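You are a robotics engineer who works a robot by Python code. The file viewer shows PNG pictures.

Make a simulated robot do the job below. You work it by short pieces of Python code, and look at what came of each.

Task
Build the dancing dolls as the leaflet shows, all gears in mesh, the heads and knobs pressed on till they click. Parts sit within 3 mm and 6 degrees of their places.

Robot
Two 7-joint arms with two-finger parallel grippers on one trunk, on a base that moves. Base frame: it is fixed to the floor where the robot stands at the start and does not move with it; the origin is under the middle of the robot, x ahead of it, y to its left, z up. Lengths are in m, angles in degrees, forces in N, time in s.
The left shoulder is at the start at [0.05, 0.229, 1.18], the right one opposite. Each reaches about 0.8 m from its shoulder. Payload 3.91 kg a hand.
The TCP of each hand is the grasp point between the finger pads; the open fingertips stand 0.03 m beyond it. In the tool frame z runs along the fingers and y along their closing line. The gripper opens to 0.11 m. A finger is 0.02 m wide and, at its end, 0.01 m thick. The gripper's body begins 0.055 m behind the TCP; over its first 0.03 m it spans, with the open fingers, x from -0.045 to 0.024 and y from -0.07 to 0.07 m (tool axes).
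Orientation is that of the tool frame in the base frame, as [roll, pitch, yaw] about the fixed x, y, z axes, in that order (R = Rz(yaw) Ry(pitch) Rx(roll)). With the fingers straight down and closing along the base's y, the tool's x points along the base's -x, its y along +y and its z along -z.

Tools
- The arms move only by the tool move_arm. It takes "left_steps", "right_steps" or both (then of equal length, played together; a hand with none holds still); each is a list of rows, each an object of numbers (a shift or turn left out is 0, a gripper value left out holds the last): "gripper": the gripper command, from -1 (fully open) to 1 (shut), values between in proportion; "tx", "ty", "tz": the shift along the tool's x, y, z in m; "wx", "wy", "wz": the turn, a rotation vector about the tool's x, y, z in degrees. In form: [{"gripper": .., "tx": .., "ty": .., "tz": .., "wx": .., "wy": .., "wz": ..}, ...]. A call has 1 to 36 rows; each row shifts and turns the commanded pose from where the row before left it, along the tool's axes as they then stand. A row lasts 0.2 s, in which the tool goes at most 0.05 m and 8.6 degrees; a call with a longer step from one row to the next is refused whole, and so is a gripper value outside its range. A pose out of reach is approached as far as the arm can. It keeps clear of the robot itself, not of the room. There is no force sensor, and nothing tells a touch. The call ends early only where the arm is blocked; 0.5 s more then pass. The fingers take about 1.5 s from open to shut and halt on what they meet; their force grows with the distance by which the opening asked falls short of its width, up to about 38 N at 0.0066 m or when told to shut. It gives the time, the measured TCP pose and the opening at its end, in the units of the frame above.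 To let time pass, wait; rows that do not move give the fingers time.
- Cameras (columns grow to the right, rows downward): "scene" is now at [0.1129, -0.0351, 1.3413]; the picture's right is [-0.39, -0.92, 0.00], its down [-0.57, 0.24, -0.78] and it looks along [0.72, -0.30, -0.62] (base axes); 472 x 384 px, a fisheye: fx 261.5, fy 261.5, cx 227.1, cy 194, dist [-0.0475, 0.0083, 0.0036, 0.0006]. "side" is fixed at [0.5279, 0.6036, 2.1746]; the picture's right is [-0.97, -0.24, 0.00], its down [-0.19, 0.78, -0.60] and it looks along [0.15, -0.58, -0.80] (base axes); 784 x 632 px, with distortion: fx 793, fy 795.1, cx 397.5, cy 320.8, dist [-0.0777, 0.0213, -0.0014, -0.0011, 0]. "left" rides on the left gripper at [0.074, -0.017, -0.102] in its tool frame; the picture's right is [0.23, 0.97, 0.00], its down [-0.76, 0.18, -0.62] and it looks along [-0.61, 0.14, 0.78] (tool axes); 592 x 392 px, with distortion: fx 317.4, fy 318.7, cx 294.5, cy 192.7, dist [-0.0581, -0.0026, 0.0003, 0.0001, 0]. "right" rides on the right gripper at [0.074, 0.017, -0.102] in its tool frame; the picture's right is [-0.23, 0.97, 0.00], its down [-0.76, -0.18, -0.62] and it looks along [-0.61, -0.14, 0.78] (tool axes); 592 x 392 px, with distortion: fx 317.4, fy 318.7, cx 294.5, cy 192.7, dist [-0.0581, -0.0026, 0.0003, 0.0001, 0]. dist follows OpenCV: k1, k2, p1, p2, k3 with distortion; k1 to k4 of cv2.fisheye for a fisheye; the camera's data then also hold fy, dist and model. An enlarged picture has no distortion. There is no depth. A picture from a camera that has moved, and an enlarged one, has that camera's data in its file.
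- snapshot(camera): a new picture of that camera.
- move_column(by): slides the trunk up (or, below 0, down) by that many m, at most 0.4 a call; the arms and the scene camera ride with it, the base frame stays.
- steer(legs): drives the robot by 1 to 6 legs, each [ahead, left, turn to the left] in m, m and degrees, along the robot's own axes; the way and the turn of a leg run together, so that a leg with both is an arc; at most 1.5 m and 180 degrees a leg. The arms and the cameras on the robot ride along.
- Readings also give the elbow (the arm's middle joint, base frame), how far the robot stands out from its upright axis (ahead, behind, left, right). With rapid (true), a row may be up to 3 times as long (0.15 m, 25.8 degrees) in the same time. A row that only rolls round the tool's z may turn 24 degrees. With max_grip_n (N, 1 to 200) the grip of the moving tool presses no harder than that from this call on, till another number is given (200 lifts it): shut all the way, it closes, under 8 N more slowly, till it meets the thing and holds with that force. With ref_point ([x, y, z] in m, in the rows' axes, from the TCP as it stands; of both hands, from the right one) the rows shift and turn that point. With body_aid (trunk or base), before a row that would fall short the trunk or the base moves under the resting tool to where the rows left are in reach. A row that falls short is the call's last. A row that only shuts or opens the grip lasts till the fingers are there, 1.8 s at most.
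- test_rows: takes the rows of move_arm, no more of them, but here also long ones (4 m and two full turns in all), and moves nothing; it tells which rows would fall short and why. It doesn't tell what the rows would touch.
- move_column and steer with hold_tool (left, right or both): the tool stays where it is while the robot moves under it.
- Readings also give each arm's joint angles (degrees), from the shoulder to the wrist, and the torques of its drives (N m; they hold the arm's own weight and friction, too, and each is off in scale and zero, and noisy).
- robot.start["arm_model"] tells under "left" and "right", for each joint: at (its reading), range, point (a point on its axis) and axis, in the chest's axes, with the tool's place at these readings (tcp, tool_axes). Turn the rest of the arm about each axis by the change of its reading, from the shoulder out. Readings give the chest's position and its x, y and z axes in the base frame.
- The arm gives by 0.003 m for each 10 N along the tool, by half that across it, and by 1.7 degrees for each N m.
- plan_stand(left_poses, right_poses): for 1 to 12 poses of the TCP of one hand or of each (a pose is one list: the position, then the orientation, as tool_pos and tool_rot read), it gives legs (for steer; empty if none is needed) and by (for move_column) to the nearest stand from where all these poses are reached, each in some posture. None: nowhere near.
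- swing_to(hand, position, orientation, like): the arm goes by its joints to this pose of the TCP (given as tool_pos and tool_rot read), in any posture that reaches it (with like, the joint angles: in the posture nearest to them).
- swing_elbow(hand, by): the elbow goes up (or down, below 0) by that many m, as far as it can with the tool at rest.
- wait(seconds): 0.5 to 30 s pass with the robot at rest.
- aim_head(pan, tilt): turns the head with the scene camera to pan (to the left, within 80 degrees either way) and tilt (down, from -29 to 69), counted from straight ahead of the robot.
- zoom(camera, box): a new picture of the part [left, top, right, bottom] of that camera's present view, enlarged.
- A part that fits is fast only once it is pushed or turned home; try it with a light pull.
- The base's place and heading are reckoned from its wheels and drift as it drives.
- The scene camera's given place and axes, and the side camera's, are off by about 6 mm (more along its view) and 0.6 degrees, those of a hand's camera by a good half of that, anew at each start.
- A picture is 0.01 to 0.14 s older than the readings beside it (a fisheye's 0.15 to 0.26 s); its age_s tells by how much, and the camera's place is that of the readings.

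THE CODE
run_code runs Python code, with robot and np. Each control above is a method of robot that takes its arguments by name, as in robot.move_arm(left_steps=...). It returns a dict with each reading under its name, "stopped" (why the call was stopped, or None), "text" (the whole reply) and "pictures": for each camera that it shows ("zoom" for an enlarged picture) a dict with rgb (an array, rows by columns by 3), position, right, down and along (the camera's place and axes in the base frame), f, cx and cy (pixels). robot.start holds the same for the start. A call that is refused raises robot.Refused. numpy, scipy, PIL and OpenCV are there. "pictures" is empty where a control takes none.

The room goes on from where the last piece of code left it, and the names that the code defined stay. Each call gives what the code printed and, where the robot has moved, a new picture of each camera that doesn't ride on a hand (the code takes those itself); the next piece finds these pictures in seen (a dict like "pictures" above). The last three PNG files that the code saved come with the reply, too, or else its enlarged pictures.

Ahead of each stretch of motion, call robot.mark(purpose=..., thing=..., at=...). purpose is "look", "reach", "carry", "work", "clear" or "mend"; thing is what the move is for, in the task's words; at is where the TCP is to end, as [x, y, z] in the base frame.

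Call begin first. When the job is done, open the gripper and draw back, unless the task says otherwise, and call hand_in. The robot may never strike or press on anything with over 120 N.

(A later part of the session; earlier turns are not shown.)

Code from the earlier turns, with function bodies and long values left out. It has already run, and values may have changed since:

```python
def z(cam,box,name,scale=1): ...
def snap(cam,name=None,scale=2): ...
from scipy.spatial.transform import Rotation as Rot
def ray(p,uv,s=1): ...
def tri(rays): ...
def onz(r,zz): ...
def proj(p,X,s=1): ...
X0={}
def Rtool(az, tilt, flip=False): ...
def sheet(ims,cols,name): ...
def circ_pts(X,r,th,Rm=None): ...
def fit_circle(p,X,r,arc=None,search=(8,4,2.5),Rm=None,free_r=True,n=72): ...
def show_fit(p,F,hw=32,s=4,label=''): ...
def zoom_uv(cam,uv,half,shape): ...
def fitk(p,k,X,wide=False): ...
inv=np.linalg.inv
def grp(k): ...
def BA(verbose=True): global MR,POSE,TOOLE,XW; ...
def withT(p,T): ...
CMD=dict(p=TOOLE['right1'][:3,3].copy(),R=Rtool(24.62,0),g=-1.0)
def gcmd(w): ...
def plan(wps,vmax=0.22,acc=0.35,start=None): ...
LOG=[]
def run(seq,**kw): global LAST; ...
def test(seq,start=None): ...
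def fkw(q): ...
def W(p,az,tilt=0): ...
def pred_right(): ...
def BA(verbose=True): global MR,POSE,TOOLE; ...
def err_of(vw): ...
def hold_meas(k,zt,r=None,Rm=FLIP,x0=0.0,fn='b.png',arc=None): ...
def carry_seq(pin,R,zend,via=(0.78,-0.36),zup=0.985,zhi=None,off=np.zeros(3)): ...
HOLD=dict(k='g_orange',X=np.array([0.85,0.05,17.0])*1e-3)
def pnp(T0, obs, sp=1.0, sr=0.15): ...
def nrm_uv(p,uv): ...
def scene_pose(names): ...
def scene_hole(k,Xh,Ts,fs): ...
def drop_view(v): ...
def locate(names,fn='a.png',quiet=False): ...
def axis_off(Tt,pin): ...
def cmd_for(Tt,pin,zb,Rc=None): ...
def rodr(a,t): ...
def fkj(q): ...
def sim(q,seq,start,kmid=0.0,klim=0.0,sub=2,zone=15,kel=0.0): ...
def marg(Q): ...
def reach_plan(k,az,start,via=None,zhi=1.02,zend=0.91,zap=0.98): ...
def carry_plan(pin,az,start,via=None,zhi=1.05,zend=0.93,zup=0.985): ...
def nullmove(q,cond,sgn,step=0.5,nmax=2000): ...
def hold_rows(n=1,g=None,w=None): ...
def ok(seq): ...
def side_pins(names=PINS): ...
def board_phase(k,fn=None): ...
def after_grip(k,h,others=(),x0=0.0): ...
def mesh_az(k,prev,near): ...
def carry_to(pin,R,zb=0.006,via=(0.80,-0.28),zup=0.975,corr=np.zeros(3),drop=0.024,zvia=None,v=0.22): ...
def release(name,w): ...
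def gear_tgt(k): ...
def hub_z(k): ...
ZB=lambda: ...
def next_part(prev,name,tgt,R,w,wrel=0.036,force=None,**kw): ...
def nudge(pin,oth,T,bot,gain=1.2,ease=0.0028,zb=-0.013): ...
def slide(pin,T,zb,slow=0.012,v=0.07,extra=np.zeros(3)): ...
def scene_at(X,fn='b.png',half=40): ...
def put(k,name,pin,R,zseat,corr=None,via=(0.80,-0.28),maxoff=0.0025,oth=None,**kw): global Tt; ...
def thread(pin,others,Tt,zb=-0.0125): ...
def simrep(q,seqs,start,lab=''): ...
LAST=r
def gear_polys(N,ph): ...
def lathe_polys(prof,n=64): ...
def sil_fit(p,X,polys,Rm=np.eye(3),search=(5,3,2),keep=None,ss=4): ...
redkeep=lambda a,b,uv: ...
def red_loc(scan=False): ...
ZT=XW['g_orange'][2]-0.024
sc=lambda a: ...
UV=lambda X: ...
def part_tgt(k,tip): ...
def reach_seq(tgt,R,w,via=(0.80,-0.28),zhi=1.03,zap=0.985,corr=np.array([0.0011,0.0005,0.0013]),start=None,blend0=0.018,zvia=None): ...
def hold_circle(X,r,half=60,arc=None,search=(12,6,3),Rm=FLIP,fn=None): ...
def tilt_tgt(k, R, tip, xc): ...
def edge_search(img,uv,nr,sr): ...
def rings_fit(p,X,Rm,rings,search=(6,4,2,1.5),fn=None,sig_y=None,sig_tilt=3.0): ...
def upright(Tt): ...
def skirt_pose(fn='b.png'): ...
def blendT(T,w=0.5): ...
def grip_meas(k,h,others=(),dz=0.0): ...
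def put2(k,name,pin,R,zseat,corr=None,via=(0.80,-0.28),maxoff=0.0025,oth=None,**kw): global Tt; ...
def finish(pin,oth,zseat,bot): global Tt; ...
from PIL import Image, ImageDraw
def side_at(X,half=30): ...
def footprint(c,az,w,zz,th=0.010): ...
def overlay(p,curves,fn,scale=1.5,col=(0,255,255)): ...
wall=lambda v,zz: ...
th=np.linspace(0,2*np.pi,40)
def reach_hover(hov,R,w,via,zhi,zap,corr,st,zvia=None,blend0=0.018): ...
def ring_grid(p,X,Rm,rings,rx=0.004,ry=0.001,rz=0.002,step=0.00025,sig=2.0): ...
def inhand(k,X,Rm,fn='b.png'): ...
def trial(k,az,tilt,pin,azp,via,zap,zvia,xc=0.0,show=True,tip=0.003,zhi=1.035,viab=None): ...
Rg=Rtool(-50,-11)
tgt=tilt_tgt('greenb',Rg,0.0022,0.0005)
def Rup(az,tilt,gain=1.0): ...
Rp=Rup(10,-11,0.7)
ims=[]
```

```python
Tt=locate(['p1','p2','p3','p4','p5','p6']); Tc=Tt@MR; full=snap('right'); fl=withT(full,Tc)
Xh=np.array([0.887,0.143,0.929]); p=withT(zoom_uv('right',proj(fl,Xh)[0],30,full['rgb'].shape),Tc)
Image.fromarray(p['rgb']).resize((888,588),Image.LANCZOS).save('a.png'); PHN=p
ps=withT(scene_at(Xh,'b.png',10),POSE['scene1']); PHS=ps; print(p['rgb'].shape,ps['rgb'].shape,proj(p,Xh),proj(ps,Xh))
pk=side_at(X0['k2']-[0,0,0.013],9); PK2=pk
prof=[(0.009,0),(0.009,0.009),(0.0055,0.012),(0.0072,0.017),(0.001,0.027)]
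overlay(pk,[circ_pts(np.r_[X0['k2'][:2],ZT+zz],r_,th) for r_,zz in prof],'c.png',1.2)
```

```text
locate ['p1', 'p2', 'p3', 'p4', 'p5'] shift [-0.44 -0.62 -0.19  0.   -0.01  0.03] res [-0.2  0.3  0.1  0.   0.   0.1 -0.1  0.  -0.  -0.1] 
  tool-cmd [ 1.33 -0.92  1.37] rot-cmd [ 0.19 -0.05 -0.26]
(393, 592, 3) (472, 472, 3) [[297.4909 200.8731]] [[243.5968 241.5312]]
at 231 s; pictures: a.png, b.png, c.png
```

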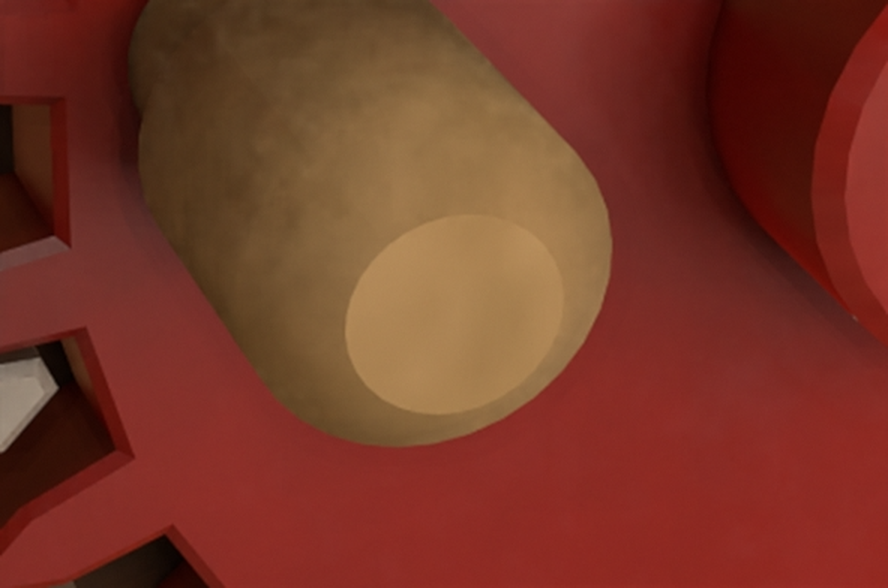

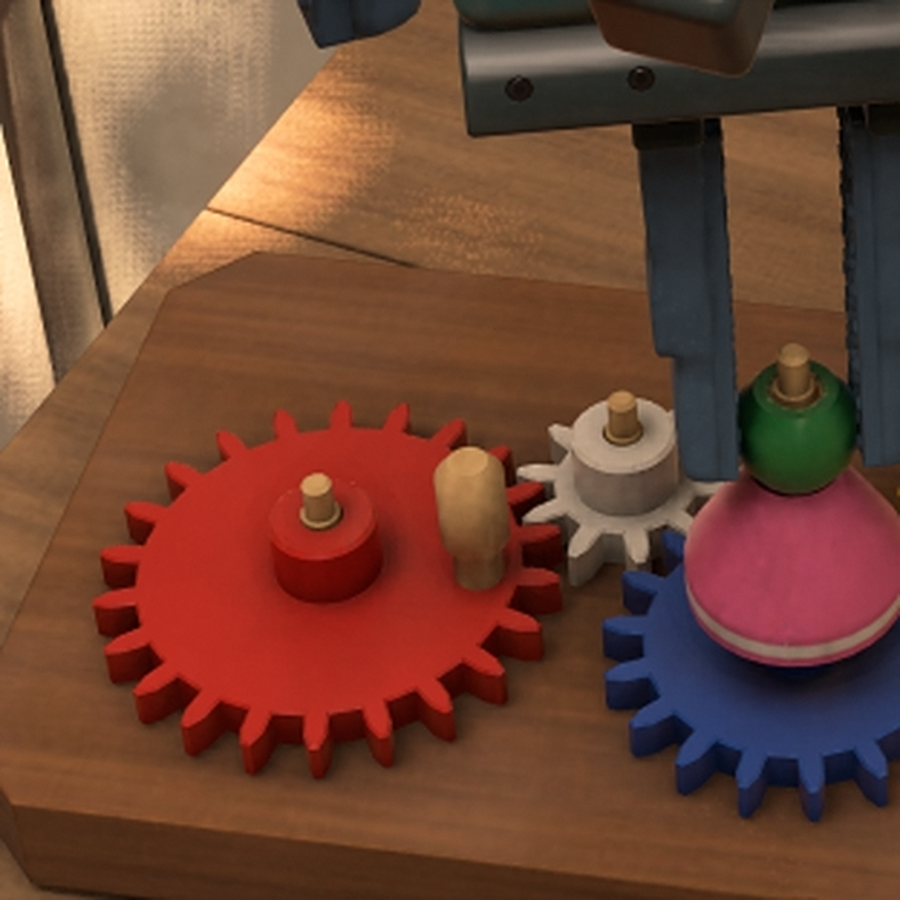

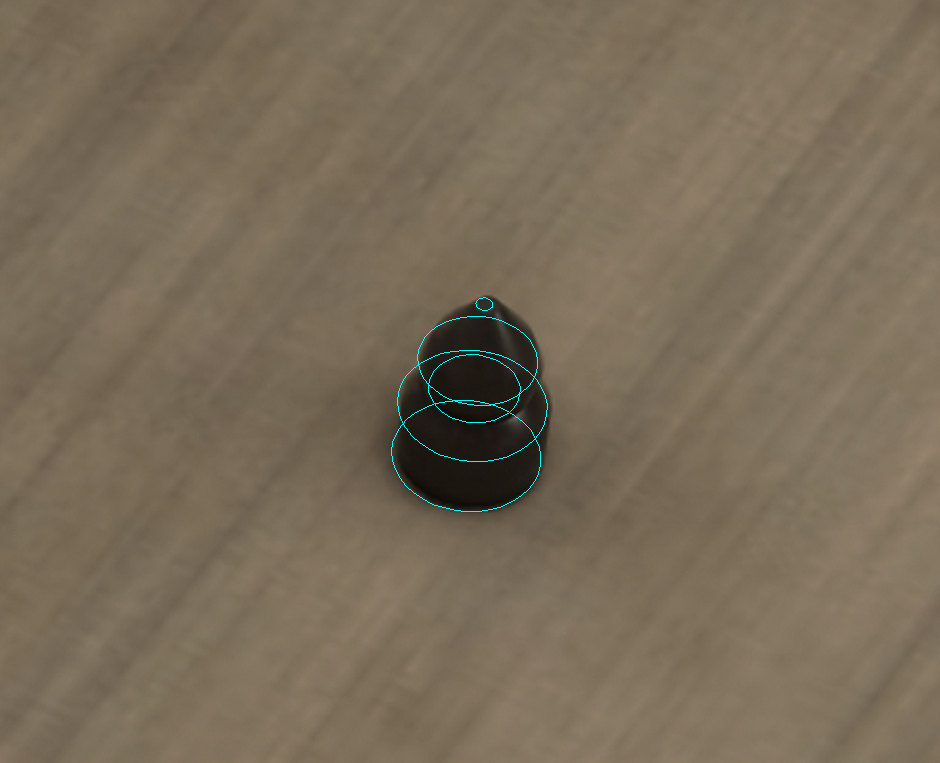

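```python
F=fit_circle(PHN,onz(ray(PHN,(455/1.5,314/1.5)),0.929),0.004,search=(6,3,2),n=120); print('r',F['r'],F['rms'])
s=900/472; Fs=fit_circle(PHS,onz(ray(PHS,(467/s,462/s)),0.929),0.004,search=(2,1.5),n=60,free_r=False); print(Fs['rms'])
Xt,res=tri([ray(PHN,F['uv']),ray(PHS,Fs['uv'])]); o,d=ray(PHN,F['uv']); print(np.round(Xt,5),res,'r at that depth',F['r']*np.linalg.norm(Xt-o)/np.linalg.norm(F['X']-o),'by size 4.0',o+d*np.linalg.norm(F['X']-o)*0.004/F['r'])
print('dist from p1',np.linalg.norm((Xt-XW['p1'])[:2]),'above board',Xt[2]-(0.9747-0.0875))
sheet([show_fit(PHN,F,100,2),show_fit(PHS,Fs,25,8)],2,'a.png')
q0=LAST['right_joint angles']; st=dict(CMD,g=gcmd(0.034))
tg=part_tgt('k2',0.0022)
test([W(CMD['p']+[0,0,0.055],10,-11),W([0.77,-0.30,1.03],0,-5),W([*tg[:2],0.975],-10),W(tg,-10),W([*tg[:2],0.97],-10),W([0.76,-0.30,1.04],10),W([0.888,0.174,1.045],48),W([0.888,0.174,0.94],48)])
seq,qs,q2=trial('k2',-10,0,'p1',48,(0.77,-0.30),0.975,1.03,tip=0.0022)
```

```text
r 0.004014323300113807 0.09707288721015346
0.08151154482347889
[0.8876 0.1431 0.9287] [0.0003836939083342519, 0.00038369390833417963] r at that depth 0.0040196531443131124 by size 4.0 [0.8873 0.1431 0.9296]
dist from p1 0.03127401471397604 above board 0.0414704942431946
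8 every row is in reach
-10 0 25 True end [  73.  122. -118.   85.  107.  -49.  -11.] maxJ2 129.0 maxJ4 120.0 back [ 72.  12. -72.  55.  67. -91.  16.] maxstep 9.0
at 231 s; pictures: scene, side, a.png
```

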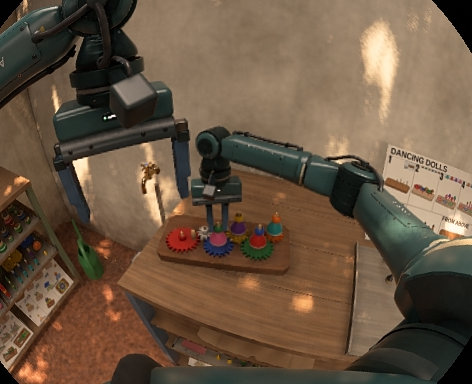

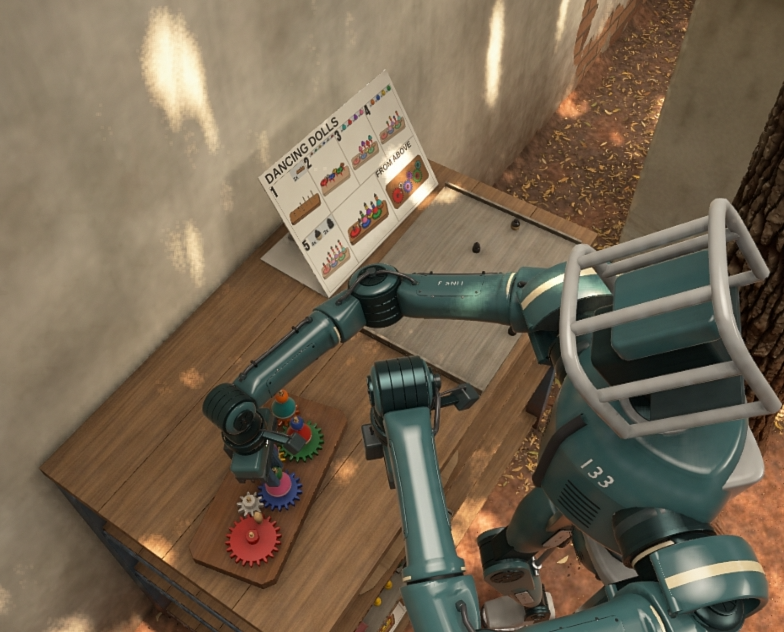

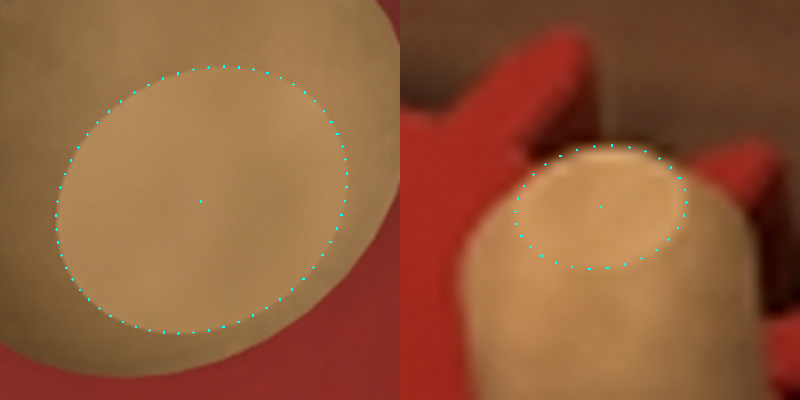

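```python
XW['handle']=onz(ray(PHN,F['uv']),0.9292); LMR={'handle':0.004}
_fitk=fitk
def fitk(p,k,X,wide=False):
    if k in LMR:
        mm=p['f']/((X-p['position'])@p['along'])*1e-3
        return fit_circle(p,X,LMR[k],search=(max(2,(1.0 if wide else 0.5)*mm),max(1.5,0.3*mm),max(1.2,0.2*mm)),free_r=False)
    return _fitk(p,k,X,wide)
tgt=part_tgt('k2',0.0022); Rk=Rtool(-10,0)
next_part('green body','knob',tgt,Rk,0.034,wrel=0.034,via=(0.77,-0.30),zhi=1.035,zvia=1.025,zap=0.975,corr=np.array([0.0015,-0.001,0.001]))
full,Tt=pred_right(); print('tool-cmd',np.round((Tt[:3,3]-CMD['p'])*1e3,2))
Xk=(inv(Tt)@np.r_[X0['k2'][:2],ZT,1])[:3]; print('expected bottom',np.round(Xk*1e3,2)); Xk[1]=0; Rm=Tt[:3,:3].T
pk=withT(zoom_uv('right',proj(withT(full,MR),Xk+Rm[:,2]*0.013)[0],70,full['rgb'].shape),MR); PKH=pk
im=(np.clip(pk['rgb']/255.*1.5,0,1)**0.6*255).astype(np.uint8); Image.fromarray(im).resize((1184,784),Image.LANCZOS).save('a.png')
overlay(dict(pk,rgb=im),[circ_pts(Xk+Rm[:,2]*zz,r_,th,Rm) for r_,zz in prof],'b.png',2)
```

```text
t 231.6 rows 1 stopped None pos [0.8787 0.0784 0.9791] read-cmd mm [ 0.4 -0.2  0.7] rot [ 0.12 -0.07 -0.14] w 0.0339
  q [73.4, 28.2, -75.4, 67.1, 82.6, -97.3, 52.4] tau [15.33, -0.04, 6.03, 0.98, 0.12, 0.01, -0.03] chest [0.3137, 0.0211, 1.2465] elbow [0.7567, -0.1693, 1.1711]
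t 237.8 rows 26 stopped None pos [ 0.6452 -0.5771  0.8976] read-cmd mm [ 1.9 -1.2 -1.4] rot [-0.02 -0.1   0.3 ] w 0.0169
  q [76.3, 122.7, -118.6, 84.3, 104.2, -51.2, -10.9] tau [-4.83, 3.19, 5.28, -2.02, -0.04, 0.15, -0.05] chest [0.3145, 0.0214, 1.2452] elbow [0.4291, -0.4735, 1.2714]
tool-cmd [ 1.68 -0.82 -0.85]
expected bottom [ 0.19 -0.19 30.35]
at 238 s; pictures: scene, side, a.png, b.png
```

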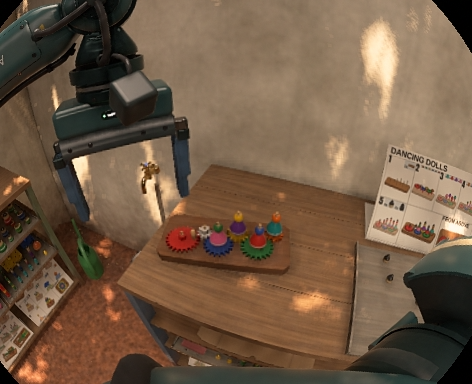

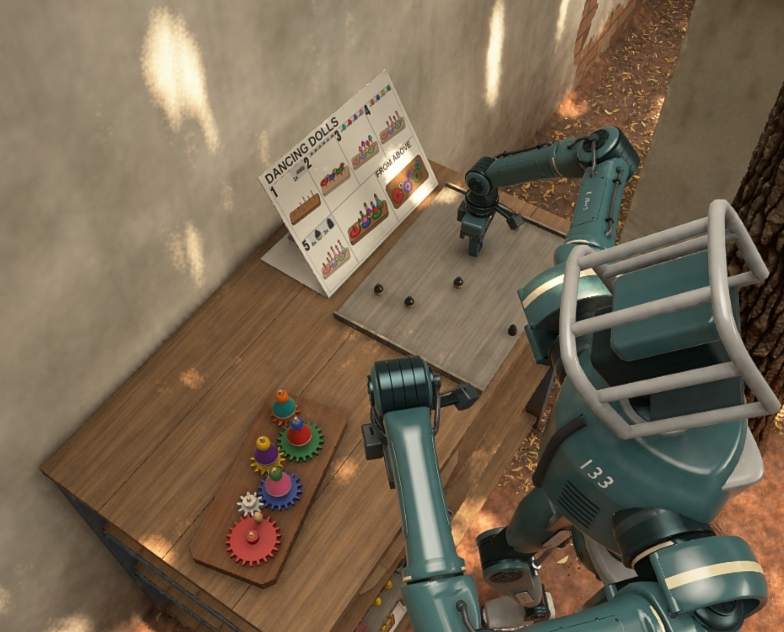

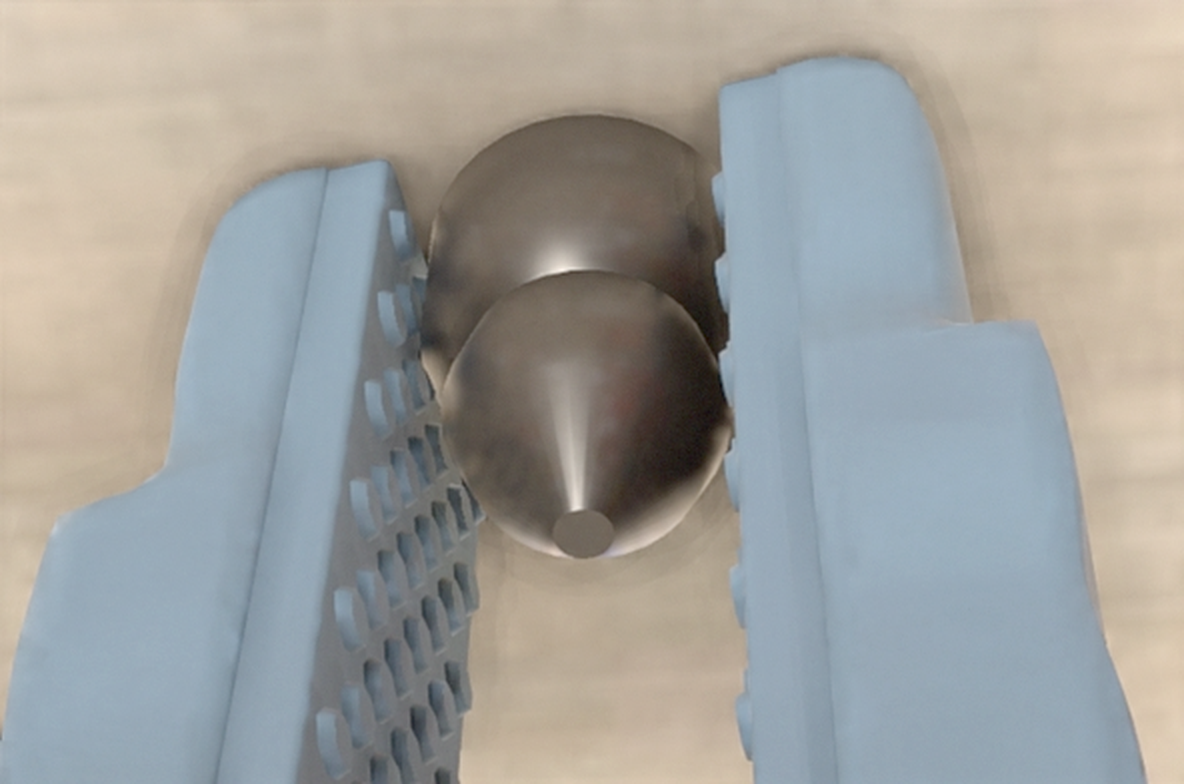

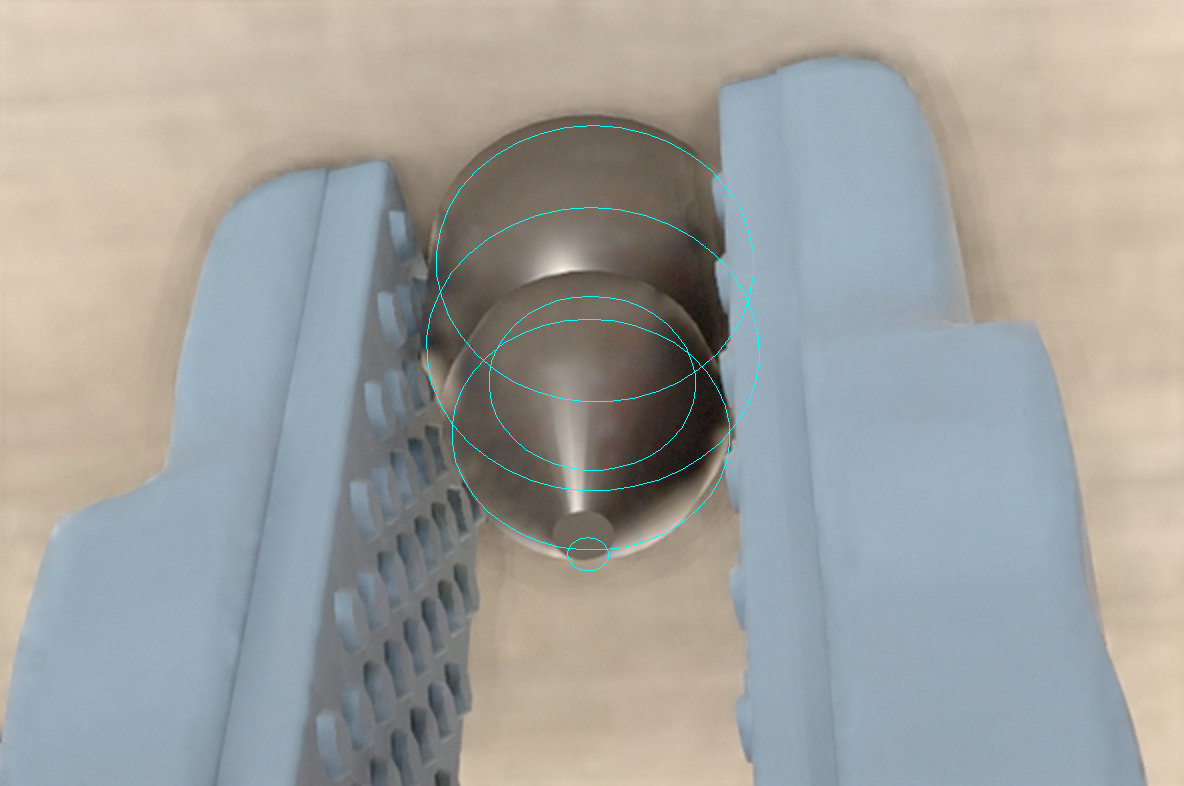

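```python
def bright(p,g=1.5): return dict(p,rgb=(np.clip(p['rgb']/255.*g,0,1)**0.6*255).astype(np.uint8))
pk=bright(withT(zoom_uv('right',proj(withT(full,MR),Xk+Rm[:,2]*0.013)[0],50,full['rgb'].shape),MR))
o,d=ray(PKH,(583/2,534/2)); Xtip=o+d*(0.004-o[2])/d[2]
Ft=fit_circle(pk,Xtip,0.0015,search=(4,2,1.5),Rm=Rm,n=60); print('tip',np.round(Ft['X']*1e3,2),Ft['r'],Ft['rms'])
Fb=fit_circle(pk,Xk+[0.0006,0,0],0.009,search=(8,4,2),Rm=Rm,arc=(-45,80),n=100); print('foot',np.round(Fb['X']*1e3,2),Fb['r'],Fb['rms'])
Fb2=fit_circle(pk,Xk+[0.0006,0,0],0.009,search=(8,4,2),Rm=Rm,arc=(-80,45),n=100); print('foot',np.round(Fb2['X']*1e3,2),Fb2['r'],Fb2['rms'])
for zz in (0.0300,0.0305,0.031,0.0315):
    o,d=ray(pk,Fb2['uv']); B=o+d*(zz-o[2])/d[2]; r_=Fb2['r']*np.linalg.norm(B-o)/np.linalg.norm(Fb2['X']-o)
    Xq,res=tri([(B,Rm[:,2]),ray(pk,Ft['uv'])]); print(zz,np.round(B*1e3,2),round(r_*1e3,2),'tip',np.round(Xq*1e3,2),'h',round(np.linalg.norm(Xq-B)*1e3,2),np.round(np.array(res)*1e3,2))
im=Image.fromarray(pk['rgb']).resize((1184,784),Image.LANCZOS); dr=ImageDraw.Draw(im)
for F_,c in ((Ft,'cyan'),(Fb,'red'),(Fb2,'yellow')):
    for u in F_['curve'][::2]: dr.ellipse([2*u[0]-0.5,2*u[1]-0.5,2*u[0]+1.5,2*u[1]+1.5],fill=c)
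im.save('a.png')
```

```text
tip [ 0.87 -0.09  3.97] 0.0015034426358839365 0.11530805947419887
foot [ 0.81 -0.12 30.34] 0.009100430826725465 0.19670875585250963
foot [ 0.8  -0.13 30.33] 0.009110807931051068 0.22976825357163694
0.03 [ 0.99 -0.07 30.  ] 9.09 tip [ 0.95 -0.08  3.86] h 26.14 [0.01 0.01]
0.0305 [ 0.71 -0.15 30.5 ] 9.12 tip [ 0.67 -0.16  4.26] h 26.24 [0.01 0.01]
0.031 [ 0.42 -0.23 31.  ] 9.16 tip [ 0.38 -0.24  4.66] h 26.34 [0.01 0.01]
0.0315 [ 0.14 -0.31 31.5 ] 9.19 tip [ 0.1  -0.32  5.06] h 26.44 [0.01 0.01]
at 238 s; pictures: a.png
```

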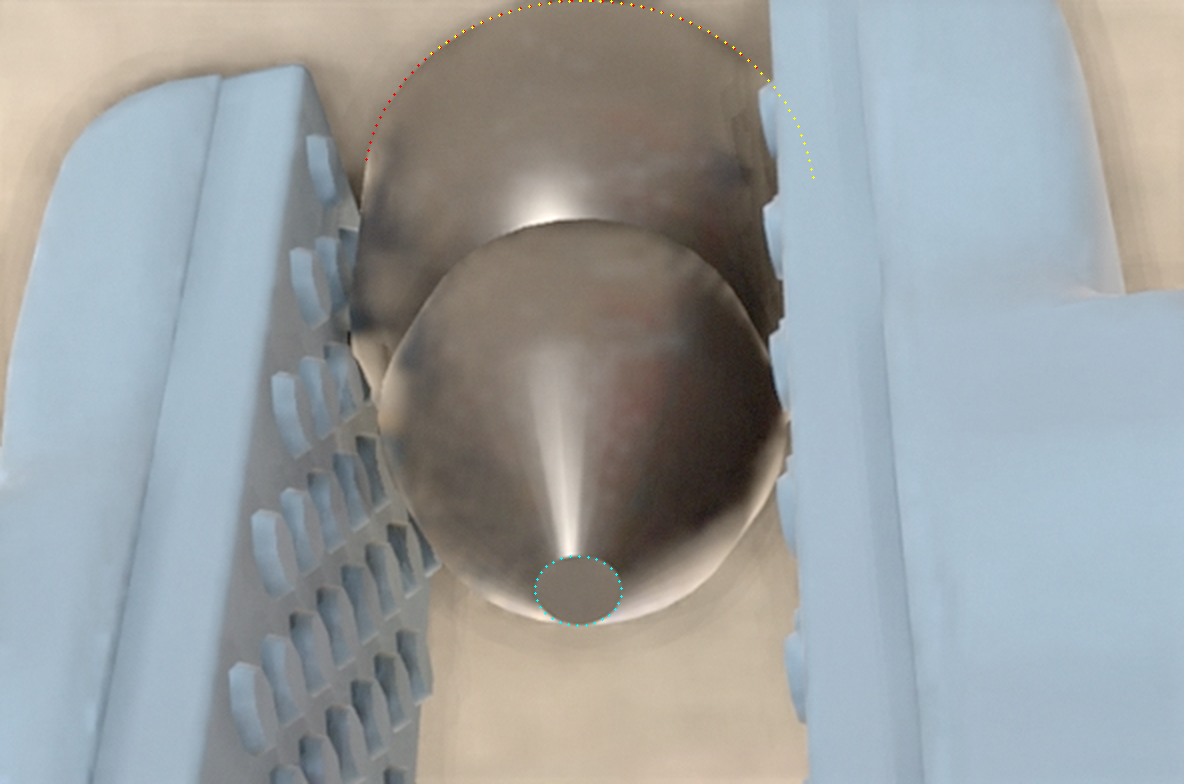

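```python
HOLD.clear(); HOLD.update(k='k2',X=np.array([0.00088,-0.00008,0.00397]),h=0.0263,ax=-Rm[:,2],Rm=Rm.copy())
def knob_view(fn='b.png',X=None):
    """rays to the knob's tip and foot rim, tool frame"""
    X=HOLD['X'] if X is None else X; Rm=HOLD['Rm']; full=snap('right'); B=X+HOLD['ax']*HOLD['h']
    pk=bright(withT(zoom_uv('right',proj(withT(full,MR),(X+B)/2+[0.0015,0,0])[0],56,full['rgb'].shape),MR))
    a=ring_grid(pk,X,Rm,[(0.0015,0,(-180,176)),(0.0091,-HOLD['h'],(-45,80))],rx=0.003,ry=0.0006,rz=0.0,step=0.00015,sig=1.2)
    Ft=fit_circle(pk,a,0.0015,search=(3,2,1.5),Rm=Rm,n=60,free_r=False); Fb=fit_circle(pk,a+HOLD['ax']*HOLD['h'],0.0091,search=(5,3,2),Rm=Rm,arc=(-45,80),n=100,free_r=False)
    im=Image.fromarray(pk['rgb']).resize((888,588),Image.LANCZOS); dr=ImageDraw.Draw(im)
    for F_ in (Ft,Fb):
        for u in F_['curve'][::2]: dr.ellipse([1.5*u[0]-0.7,1.5*u[1]-0.7,1.5*u[0]+1.2,1.5*u[1]+1.2],fill='cyan')
    if fn: im.save(fn)
    rt,rb=ray(pk,Ft['uv']),ray(pk,Fb['uv']); at=lambda r,zz:r[0]+r[1]*(zz-r[0][2])/r[1][2]
    t,b=at(rt,X[2]),at(rb,B[2]); print('tip',np.round(t*1e3,2),'foot',np.round(b*1e3,2),'was',np.round(X*1e3,2),np.round(B*1e3,2),'rms',round(Ft['rms'],2),round(Fb['rms'],2))
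    return t,b,rt,rb
t_,b_,_,_=knob_view(None)
R1=Rtool(48,0); seq=carry_to('p1',R1,corr=np.array([0.0012,-0.0005,0.0015]),via=(0.76,-0.30),zup=0.97,drop=0.068); assert ok(seq)
print(min(s['p'][2] for s in seq if min(np.linalg.norm((s['p']-XW[k])[:2]) for k in ['p3','p4','p5','p6'])<0.05))
robot.mark(purpose='carry',thing='knob',at=[float(a) for a in XW['p1']+[0,0,-0.008]-R1.apply(HOLD['X']+HOLD['ax']*HOLD['h'])])
run(seq); snap('right','c.png'); Tt=locate(['p2','p3','p4','handle']); t2,b2,_,_=knob_view(); top,bot=axis_off(Tt,'p1')
```

```text
tip [ 0.87 -0.08  3.97] foot [ 0.83 -0.1  30.27] was [ 0.88 -0.08  3.97] [ 0.92 -0.07 30.27] rms 0.16 0.13
1.0354251258005285
t 244.3 rows 31 stopped None pos [0.889  0.1745 0.9575] read-cmd mm [ 1.3 -1.   2.1] rot [ 0.07 -0.07  0.  ] w 0.0169
  q [73.3, 12.9, -76.7, 54.6, 71.4, -87.9, 16.8] tau [15.72, -0.25, 5.12, 1.27, -0.09, 0.21, -0.06] chest [0.3135, 0.022, 1.2467] elbow [0.7423, -0.0902, 1.1619]
locate ['p2', 'handle'] shift [ 0.06  0.55  0.52 -0.03  0.    0.03] res [ 0.4 -1.  -0.2  0.8] 
  tool-cmd [ 1.01 -0.78  1.34] rot-cmd [ 0.06 -0.02 -0.07]
tip [ 0.85 -0.08  3.97] foot [ 0.81 -0.08 30.27] was [ 0.88 -0.08  3.97] [ 0.92 -0.07 30.27] rms 0.13 0.19
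  top - pin [-0.16 -0.26 32.14] bottom - pin [-0.18 -0.25  5.84]
at 244 s; pictures: scene, side, c.png, a.png, b.png
```

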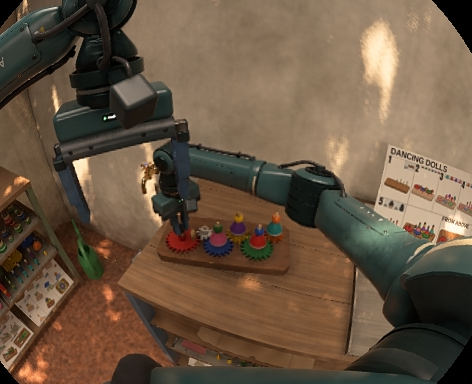

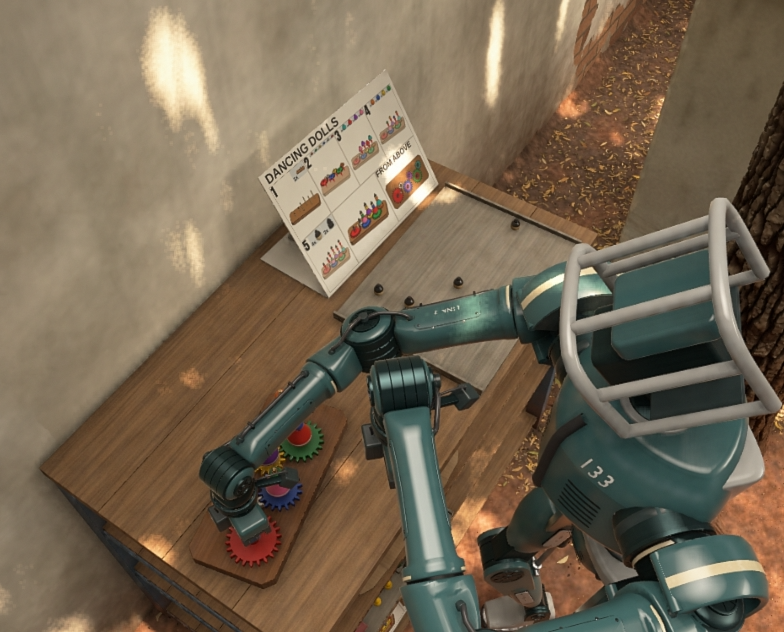

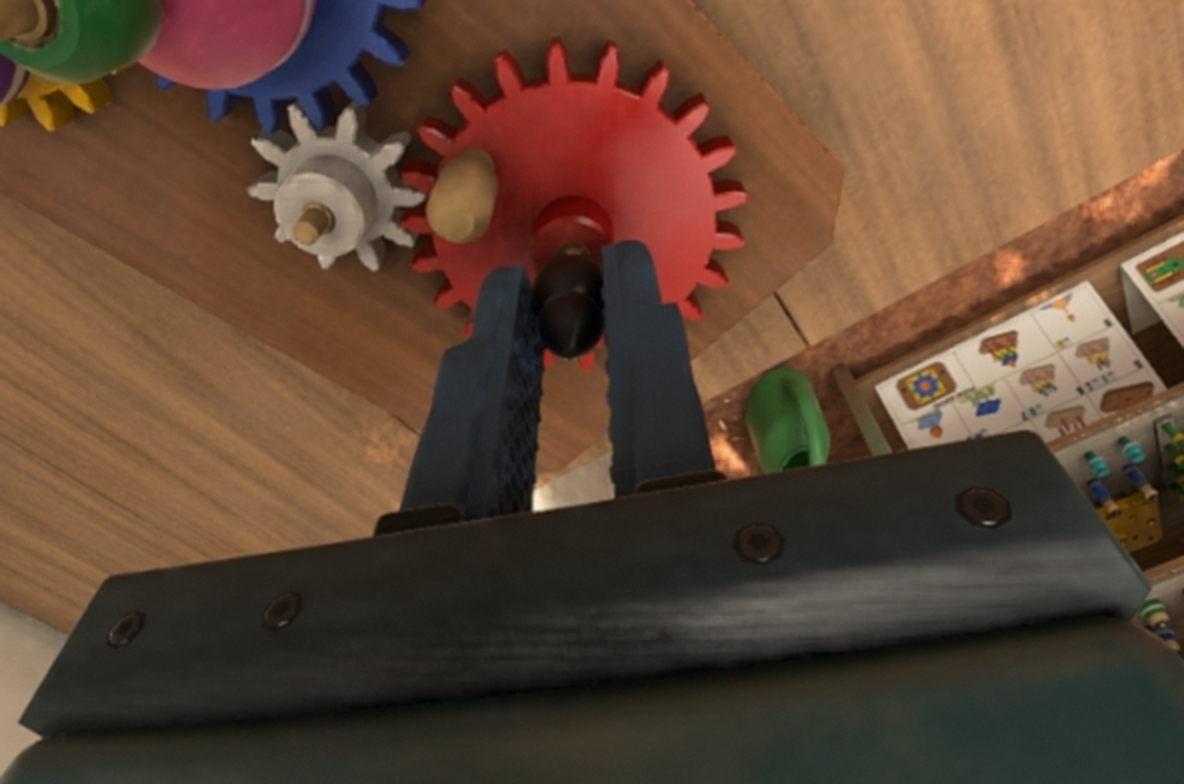

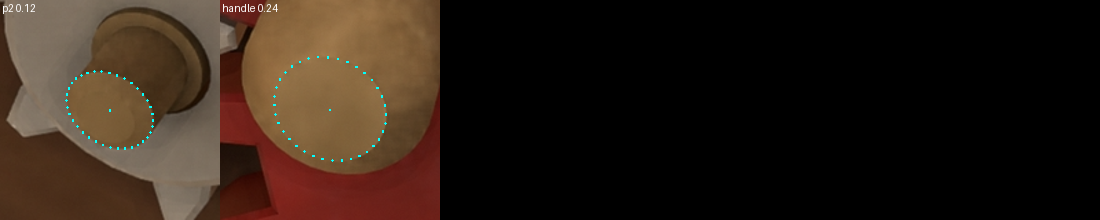

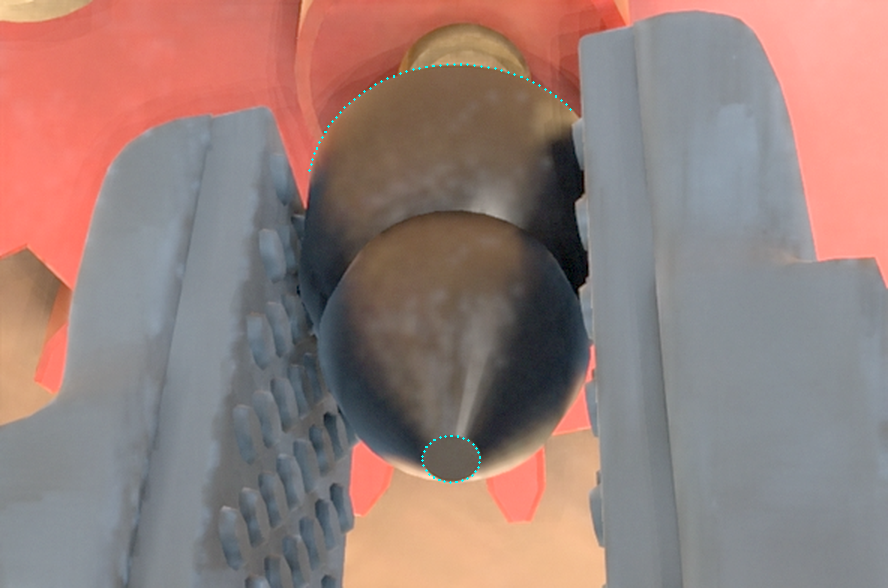

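```python
def slip(rt):
    # axial slip of the held part, from the ray to its top centre
    X,res=tri([(HOLD['X'],HOLD['ax']),rt]); s=(X-HOLD['X'])@HOLD['ax']; print('  slip toward fingertips mm',round(s*1e3,2),'side',round(res[0]*2e3,2)); return s
oth=['p2','handle']
b=cmd_for(Tt,'p1',-0.005); C0=dict(CMD); T0=Tt.copy()
run(plan([dict(p=b,v=0.025)]))
Tt=locate(oth); t2,b2,rt,rb=knob_view(); slip(rt); top,bot=axis_off(Tt,'p1')
```

```text
t 245.5 rows 3 stopped None pos [0.8902 0.1754 0.9467] read-cmd mm [ 2.3 -0.4  2.1] rot [ 0.07 -0.07  0.  ] w 0.0169
  q [72.4, 12.4, -76.9, 53.4, 70.9, -86.8, 16.2] tau [15.79, -1.12, 4.99, 1.23, -0.13, 0.13, -0.08] chest [0.3135, 0.0221, 1.2467] elbow [0.739, -0.0892, 1.1564]
locate ['p2', 'handle'] shift [ 0.52  0.3   0.07 -0.01  0.01  0.03] res [-0.4 -0.8  0.4  0.6] 
  tool-cmd [ 1.24 -0.67  1.4 ] rot-cmd [ 0.13 -0.03 -0.07]
tip [ 0.85 -0.08  3.97] foot [ 0.82 -0.09 30.27] was [ 0.88 -0.08  3.97] [ 0.92 -0.07 30.27] rms 0.13 0.14
  slip toward fingertips mm -0.03 side 0.01
  top - pin [ 0.26  0.11 21.36] bottom - pin [ 0.24  0.15 -4.94]
at 246 s; pictures: scene, side, a.png, b.png
```

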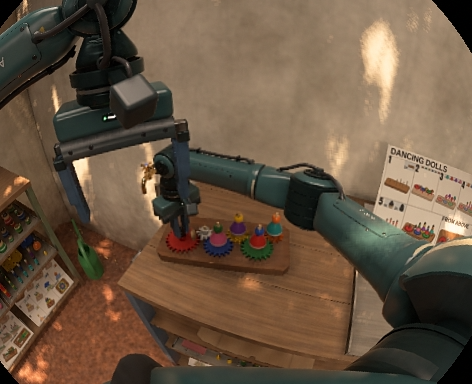

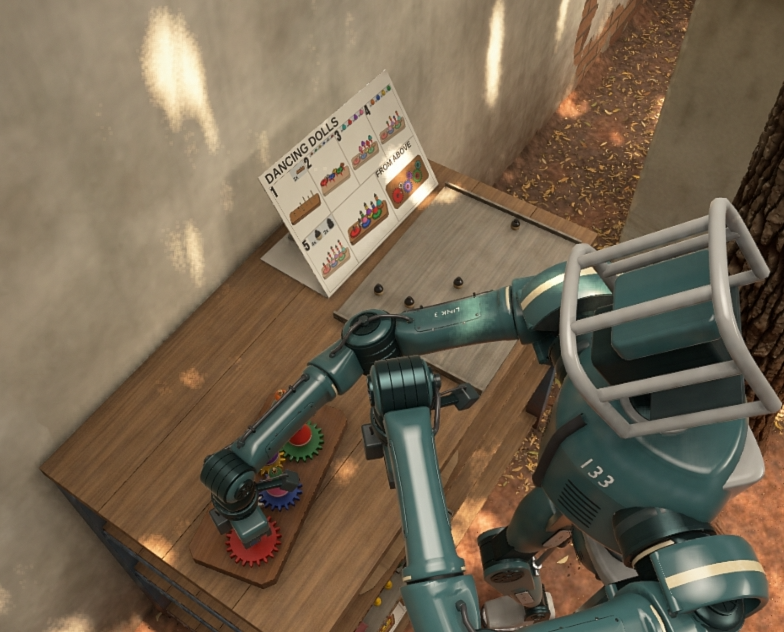

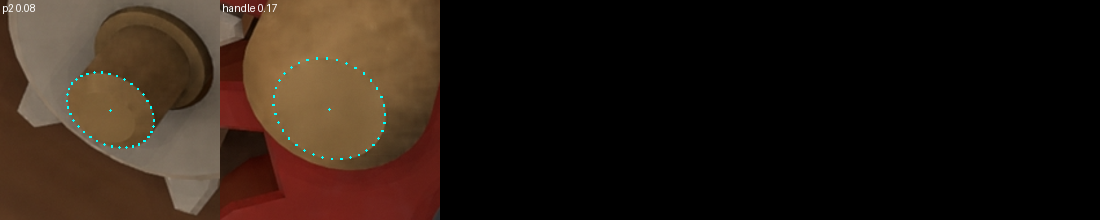

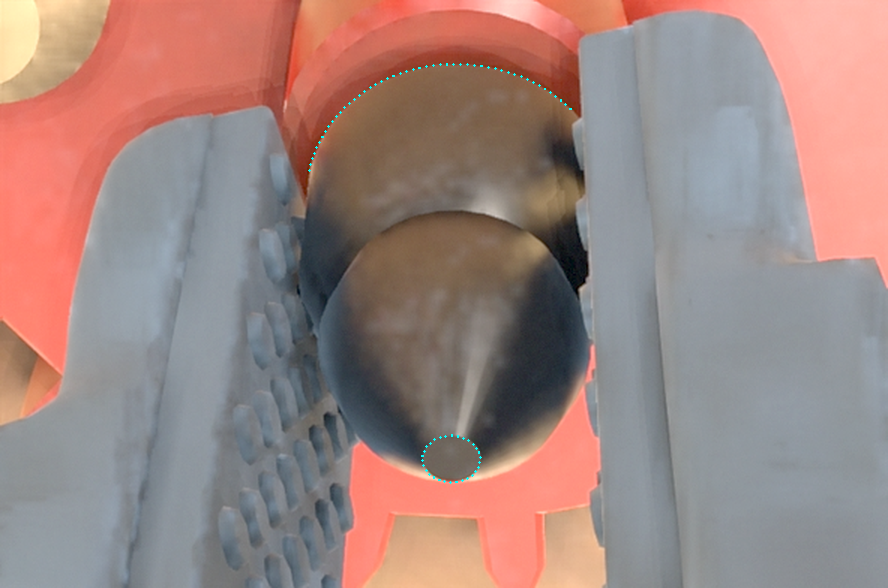

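```python
b=cmd_for(Tt,'p1',-0.015)
robot.mark(purpose='work',thing='knob',at=[float(a) for a in Tt[:3,3]-[0,0,0.0035]])
run(plan([dict(p=b,v=0.018)]))
Tt=locate(oth); t2,b2,rt,rb=knob_view(); s_=slip(rt); top,bot=axis_off(Tt,'p1'); scene_at(XW['p1']+[0,0,0.005],'c.png',20)
```

```text
t 246.5 rows 4 stopped None pos [0.8893 0.1751 0.9436] read-cmd mm [ 1.7 -0.5  9.1] rot [ 0.36 -0.19  0.  ] w 0.0169
  q [72.1, 12.3, -76.9, 53.0, 70.6, -86.3, 15.9] tau [9.18, -0.64, 2.44, -0.55, -0.22, 0.39, -0.11] chest [0.3125, 0.0223, 1.2469] elbow [0.7406, -0.0874, 1.1533]
locate ['p2', 'handle'] shift [ 0.17  0.15 -0.23  0.01  0.01  0.01] res [-0.5 -0.2  0.5  0.2] 
  tool-cmd [ 1.5  -0.33  8.48] rot-cmd [ 0.32 -0.17 -0.07]
tip [ 0.83 -0.07  3.97] foot [ 0.83 -0.09 30.27] was [ 0.88 -0.08  3.97] [ 0.92 -0.07 30.27] rms 0.17 0.15
  slip toward fingertips mm -0.07 side 0.02
  top - pin [ 0.29  0.31 18.37] bottom - pin [ 0.34  0.44 -7.93]
at 247 s; pictures: scene, side, a.png, b.png, c.png
```

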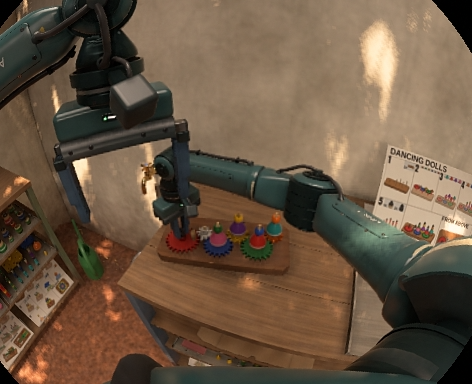

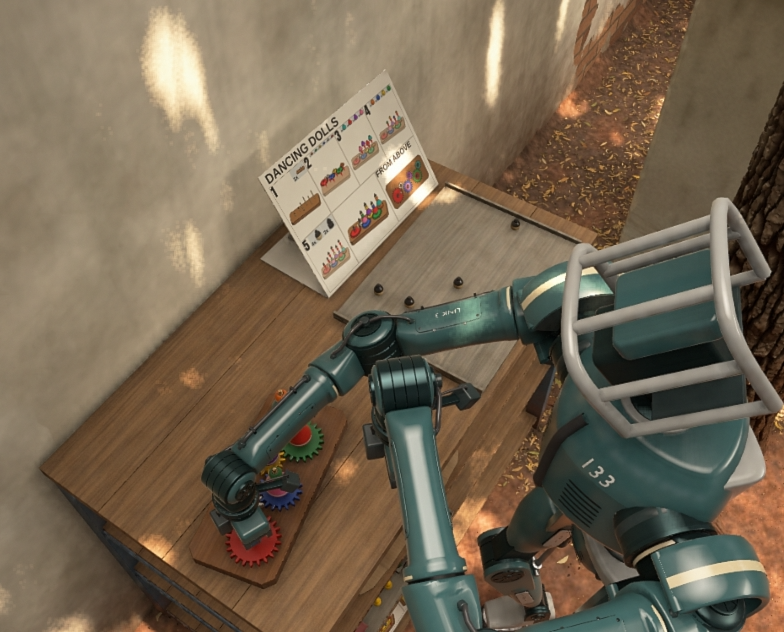

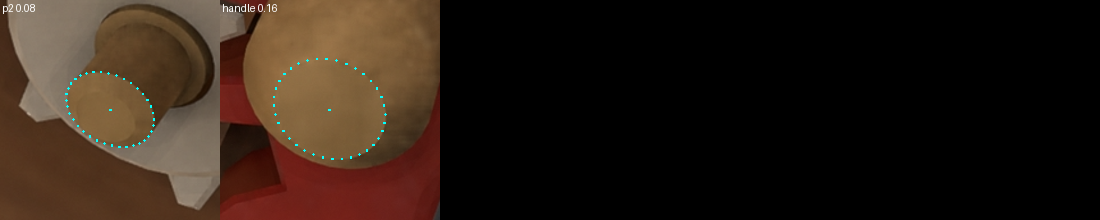

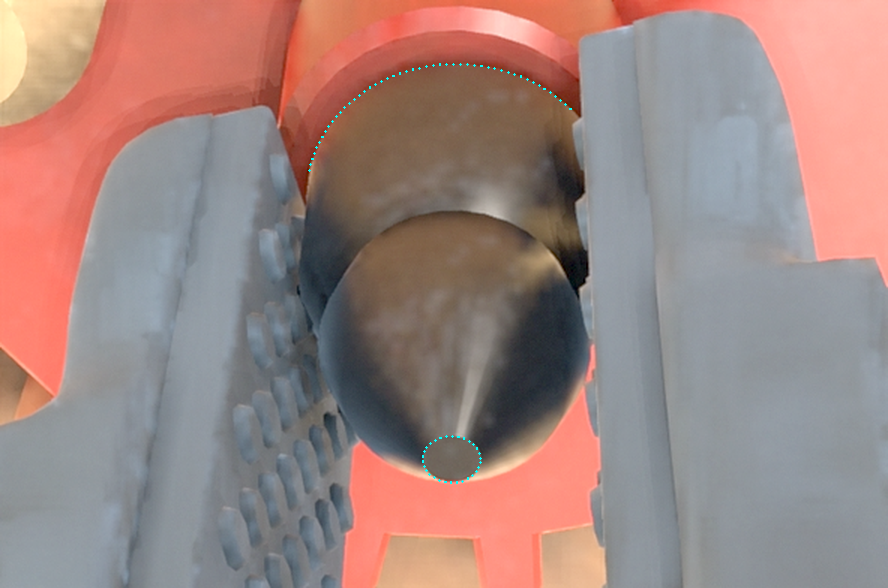

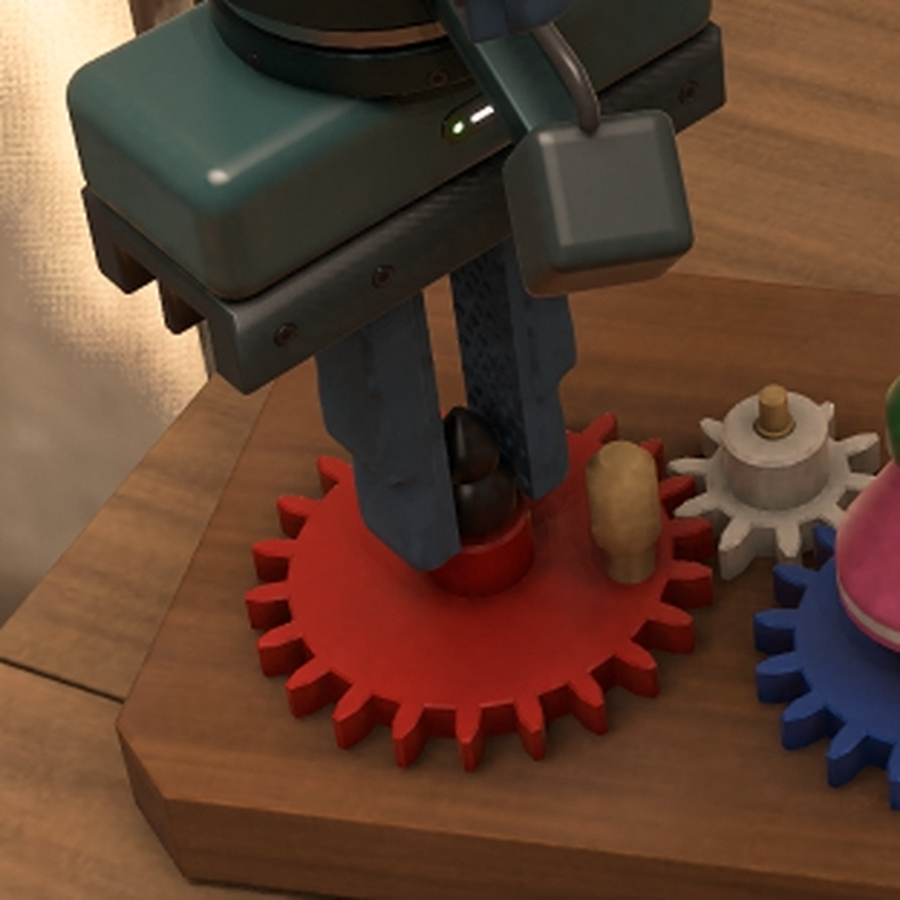

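```python
def force(r0,r1):
    J=fkj(np.array(r1['right_joint angles'],float))[2]; dt=np.array(r1['right_joint torques'])-np.array(r0['right_joint torques'])
    F_=-np.linalg.lstsq(J[:3].T,dt,rcond=None)[0]; print('  force on hand about',np.round(F_,1)); return F_
r_free=LOG[-2][1]; force(r_free,LAST)
off0=np.array([1.24,-0.67,1.4])*1e-3
run(plan([dict(p=CMD['p']+[0,0,0.00707+0.0035],v=0.025)])); force(r_free,LAST)
Tt=locate(oth); t2,b2,rt,rb=knob_view(); s_=slip(rt); top,bot=axis_off(Tt,'p1'); scene_at(XW['p1']+[0,0,0.005],'c.png',20)
```

```text
force on hand about [-1.9 -1.4 13.5]
t 247.3 rows 3 stopped None pos [0.8894 0.1752 0.9437] read-cmd mm [ 1.8 -0.4 -1.4] rot [ 0.14  0.01 -0.1 ] w 0.0169
  q [72.1, 12.4, -76.7, 53.4, 70.6, -86.7, 16.2] tau [20.48, -0.21, 6.62, 2.3, -0.11, -0.25, 0.0] chest [0.3138, 0.0224, 1.2462] elbow [0.7433, -0.0879, 1.1544]
  force on hand about [  1.4   3.2 -10.2]
locate ['p2', 'handle'] shift [-0.15  0.63  0.22 -0.01 -0.    0.01] res [ 0.1 -0.4  0.2  0.3] 
  tool-cmd [ 1.46 -0.25 -1.9 ] rot-cmd [ 0.22  0.04 -0.08]
tip [0.8  0.05 3.97] foot [ 0.82 -0.12 30.27] was [ 0.88 -0.08  3.97] [ 0.92 -0.07 30.27] rms 0.19 0.13
  slip toward fingertips mm -0.06 side 0.14
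  top - pin [ 0.24  0.38 18.56] bottom - pin [ 0.19  0.46 -7.74]
at 247 s; pictures: scene, side, a.png, b.png, c.png
```

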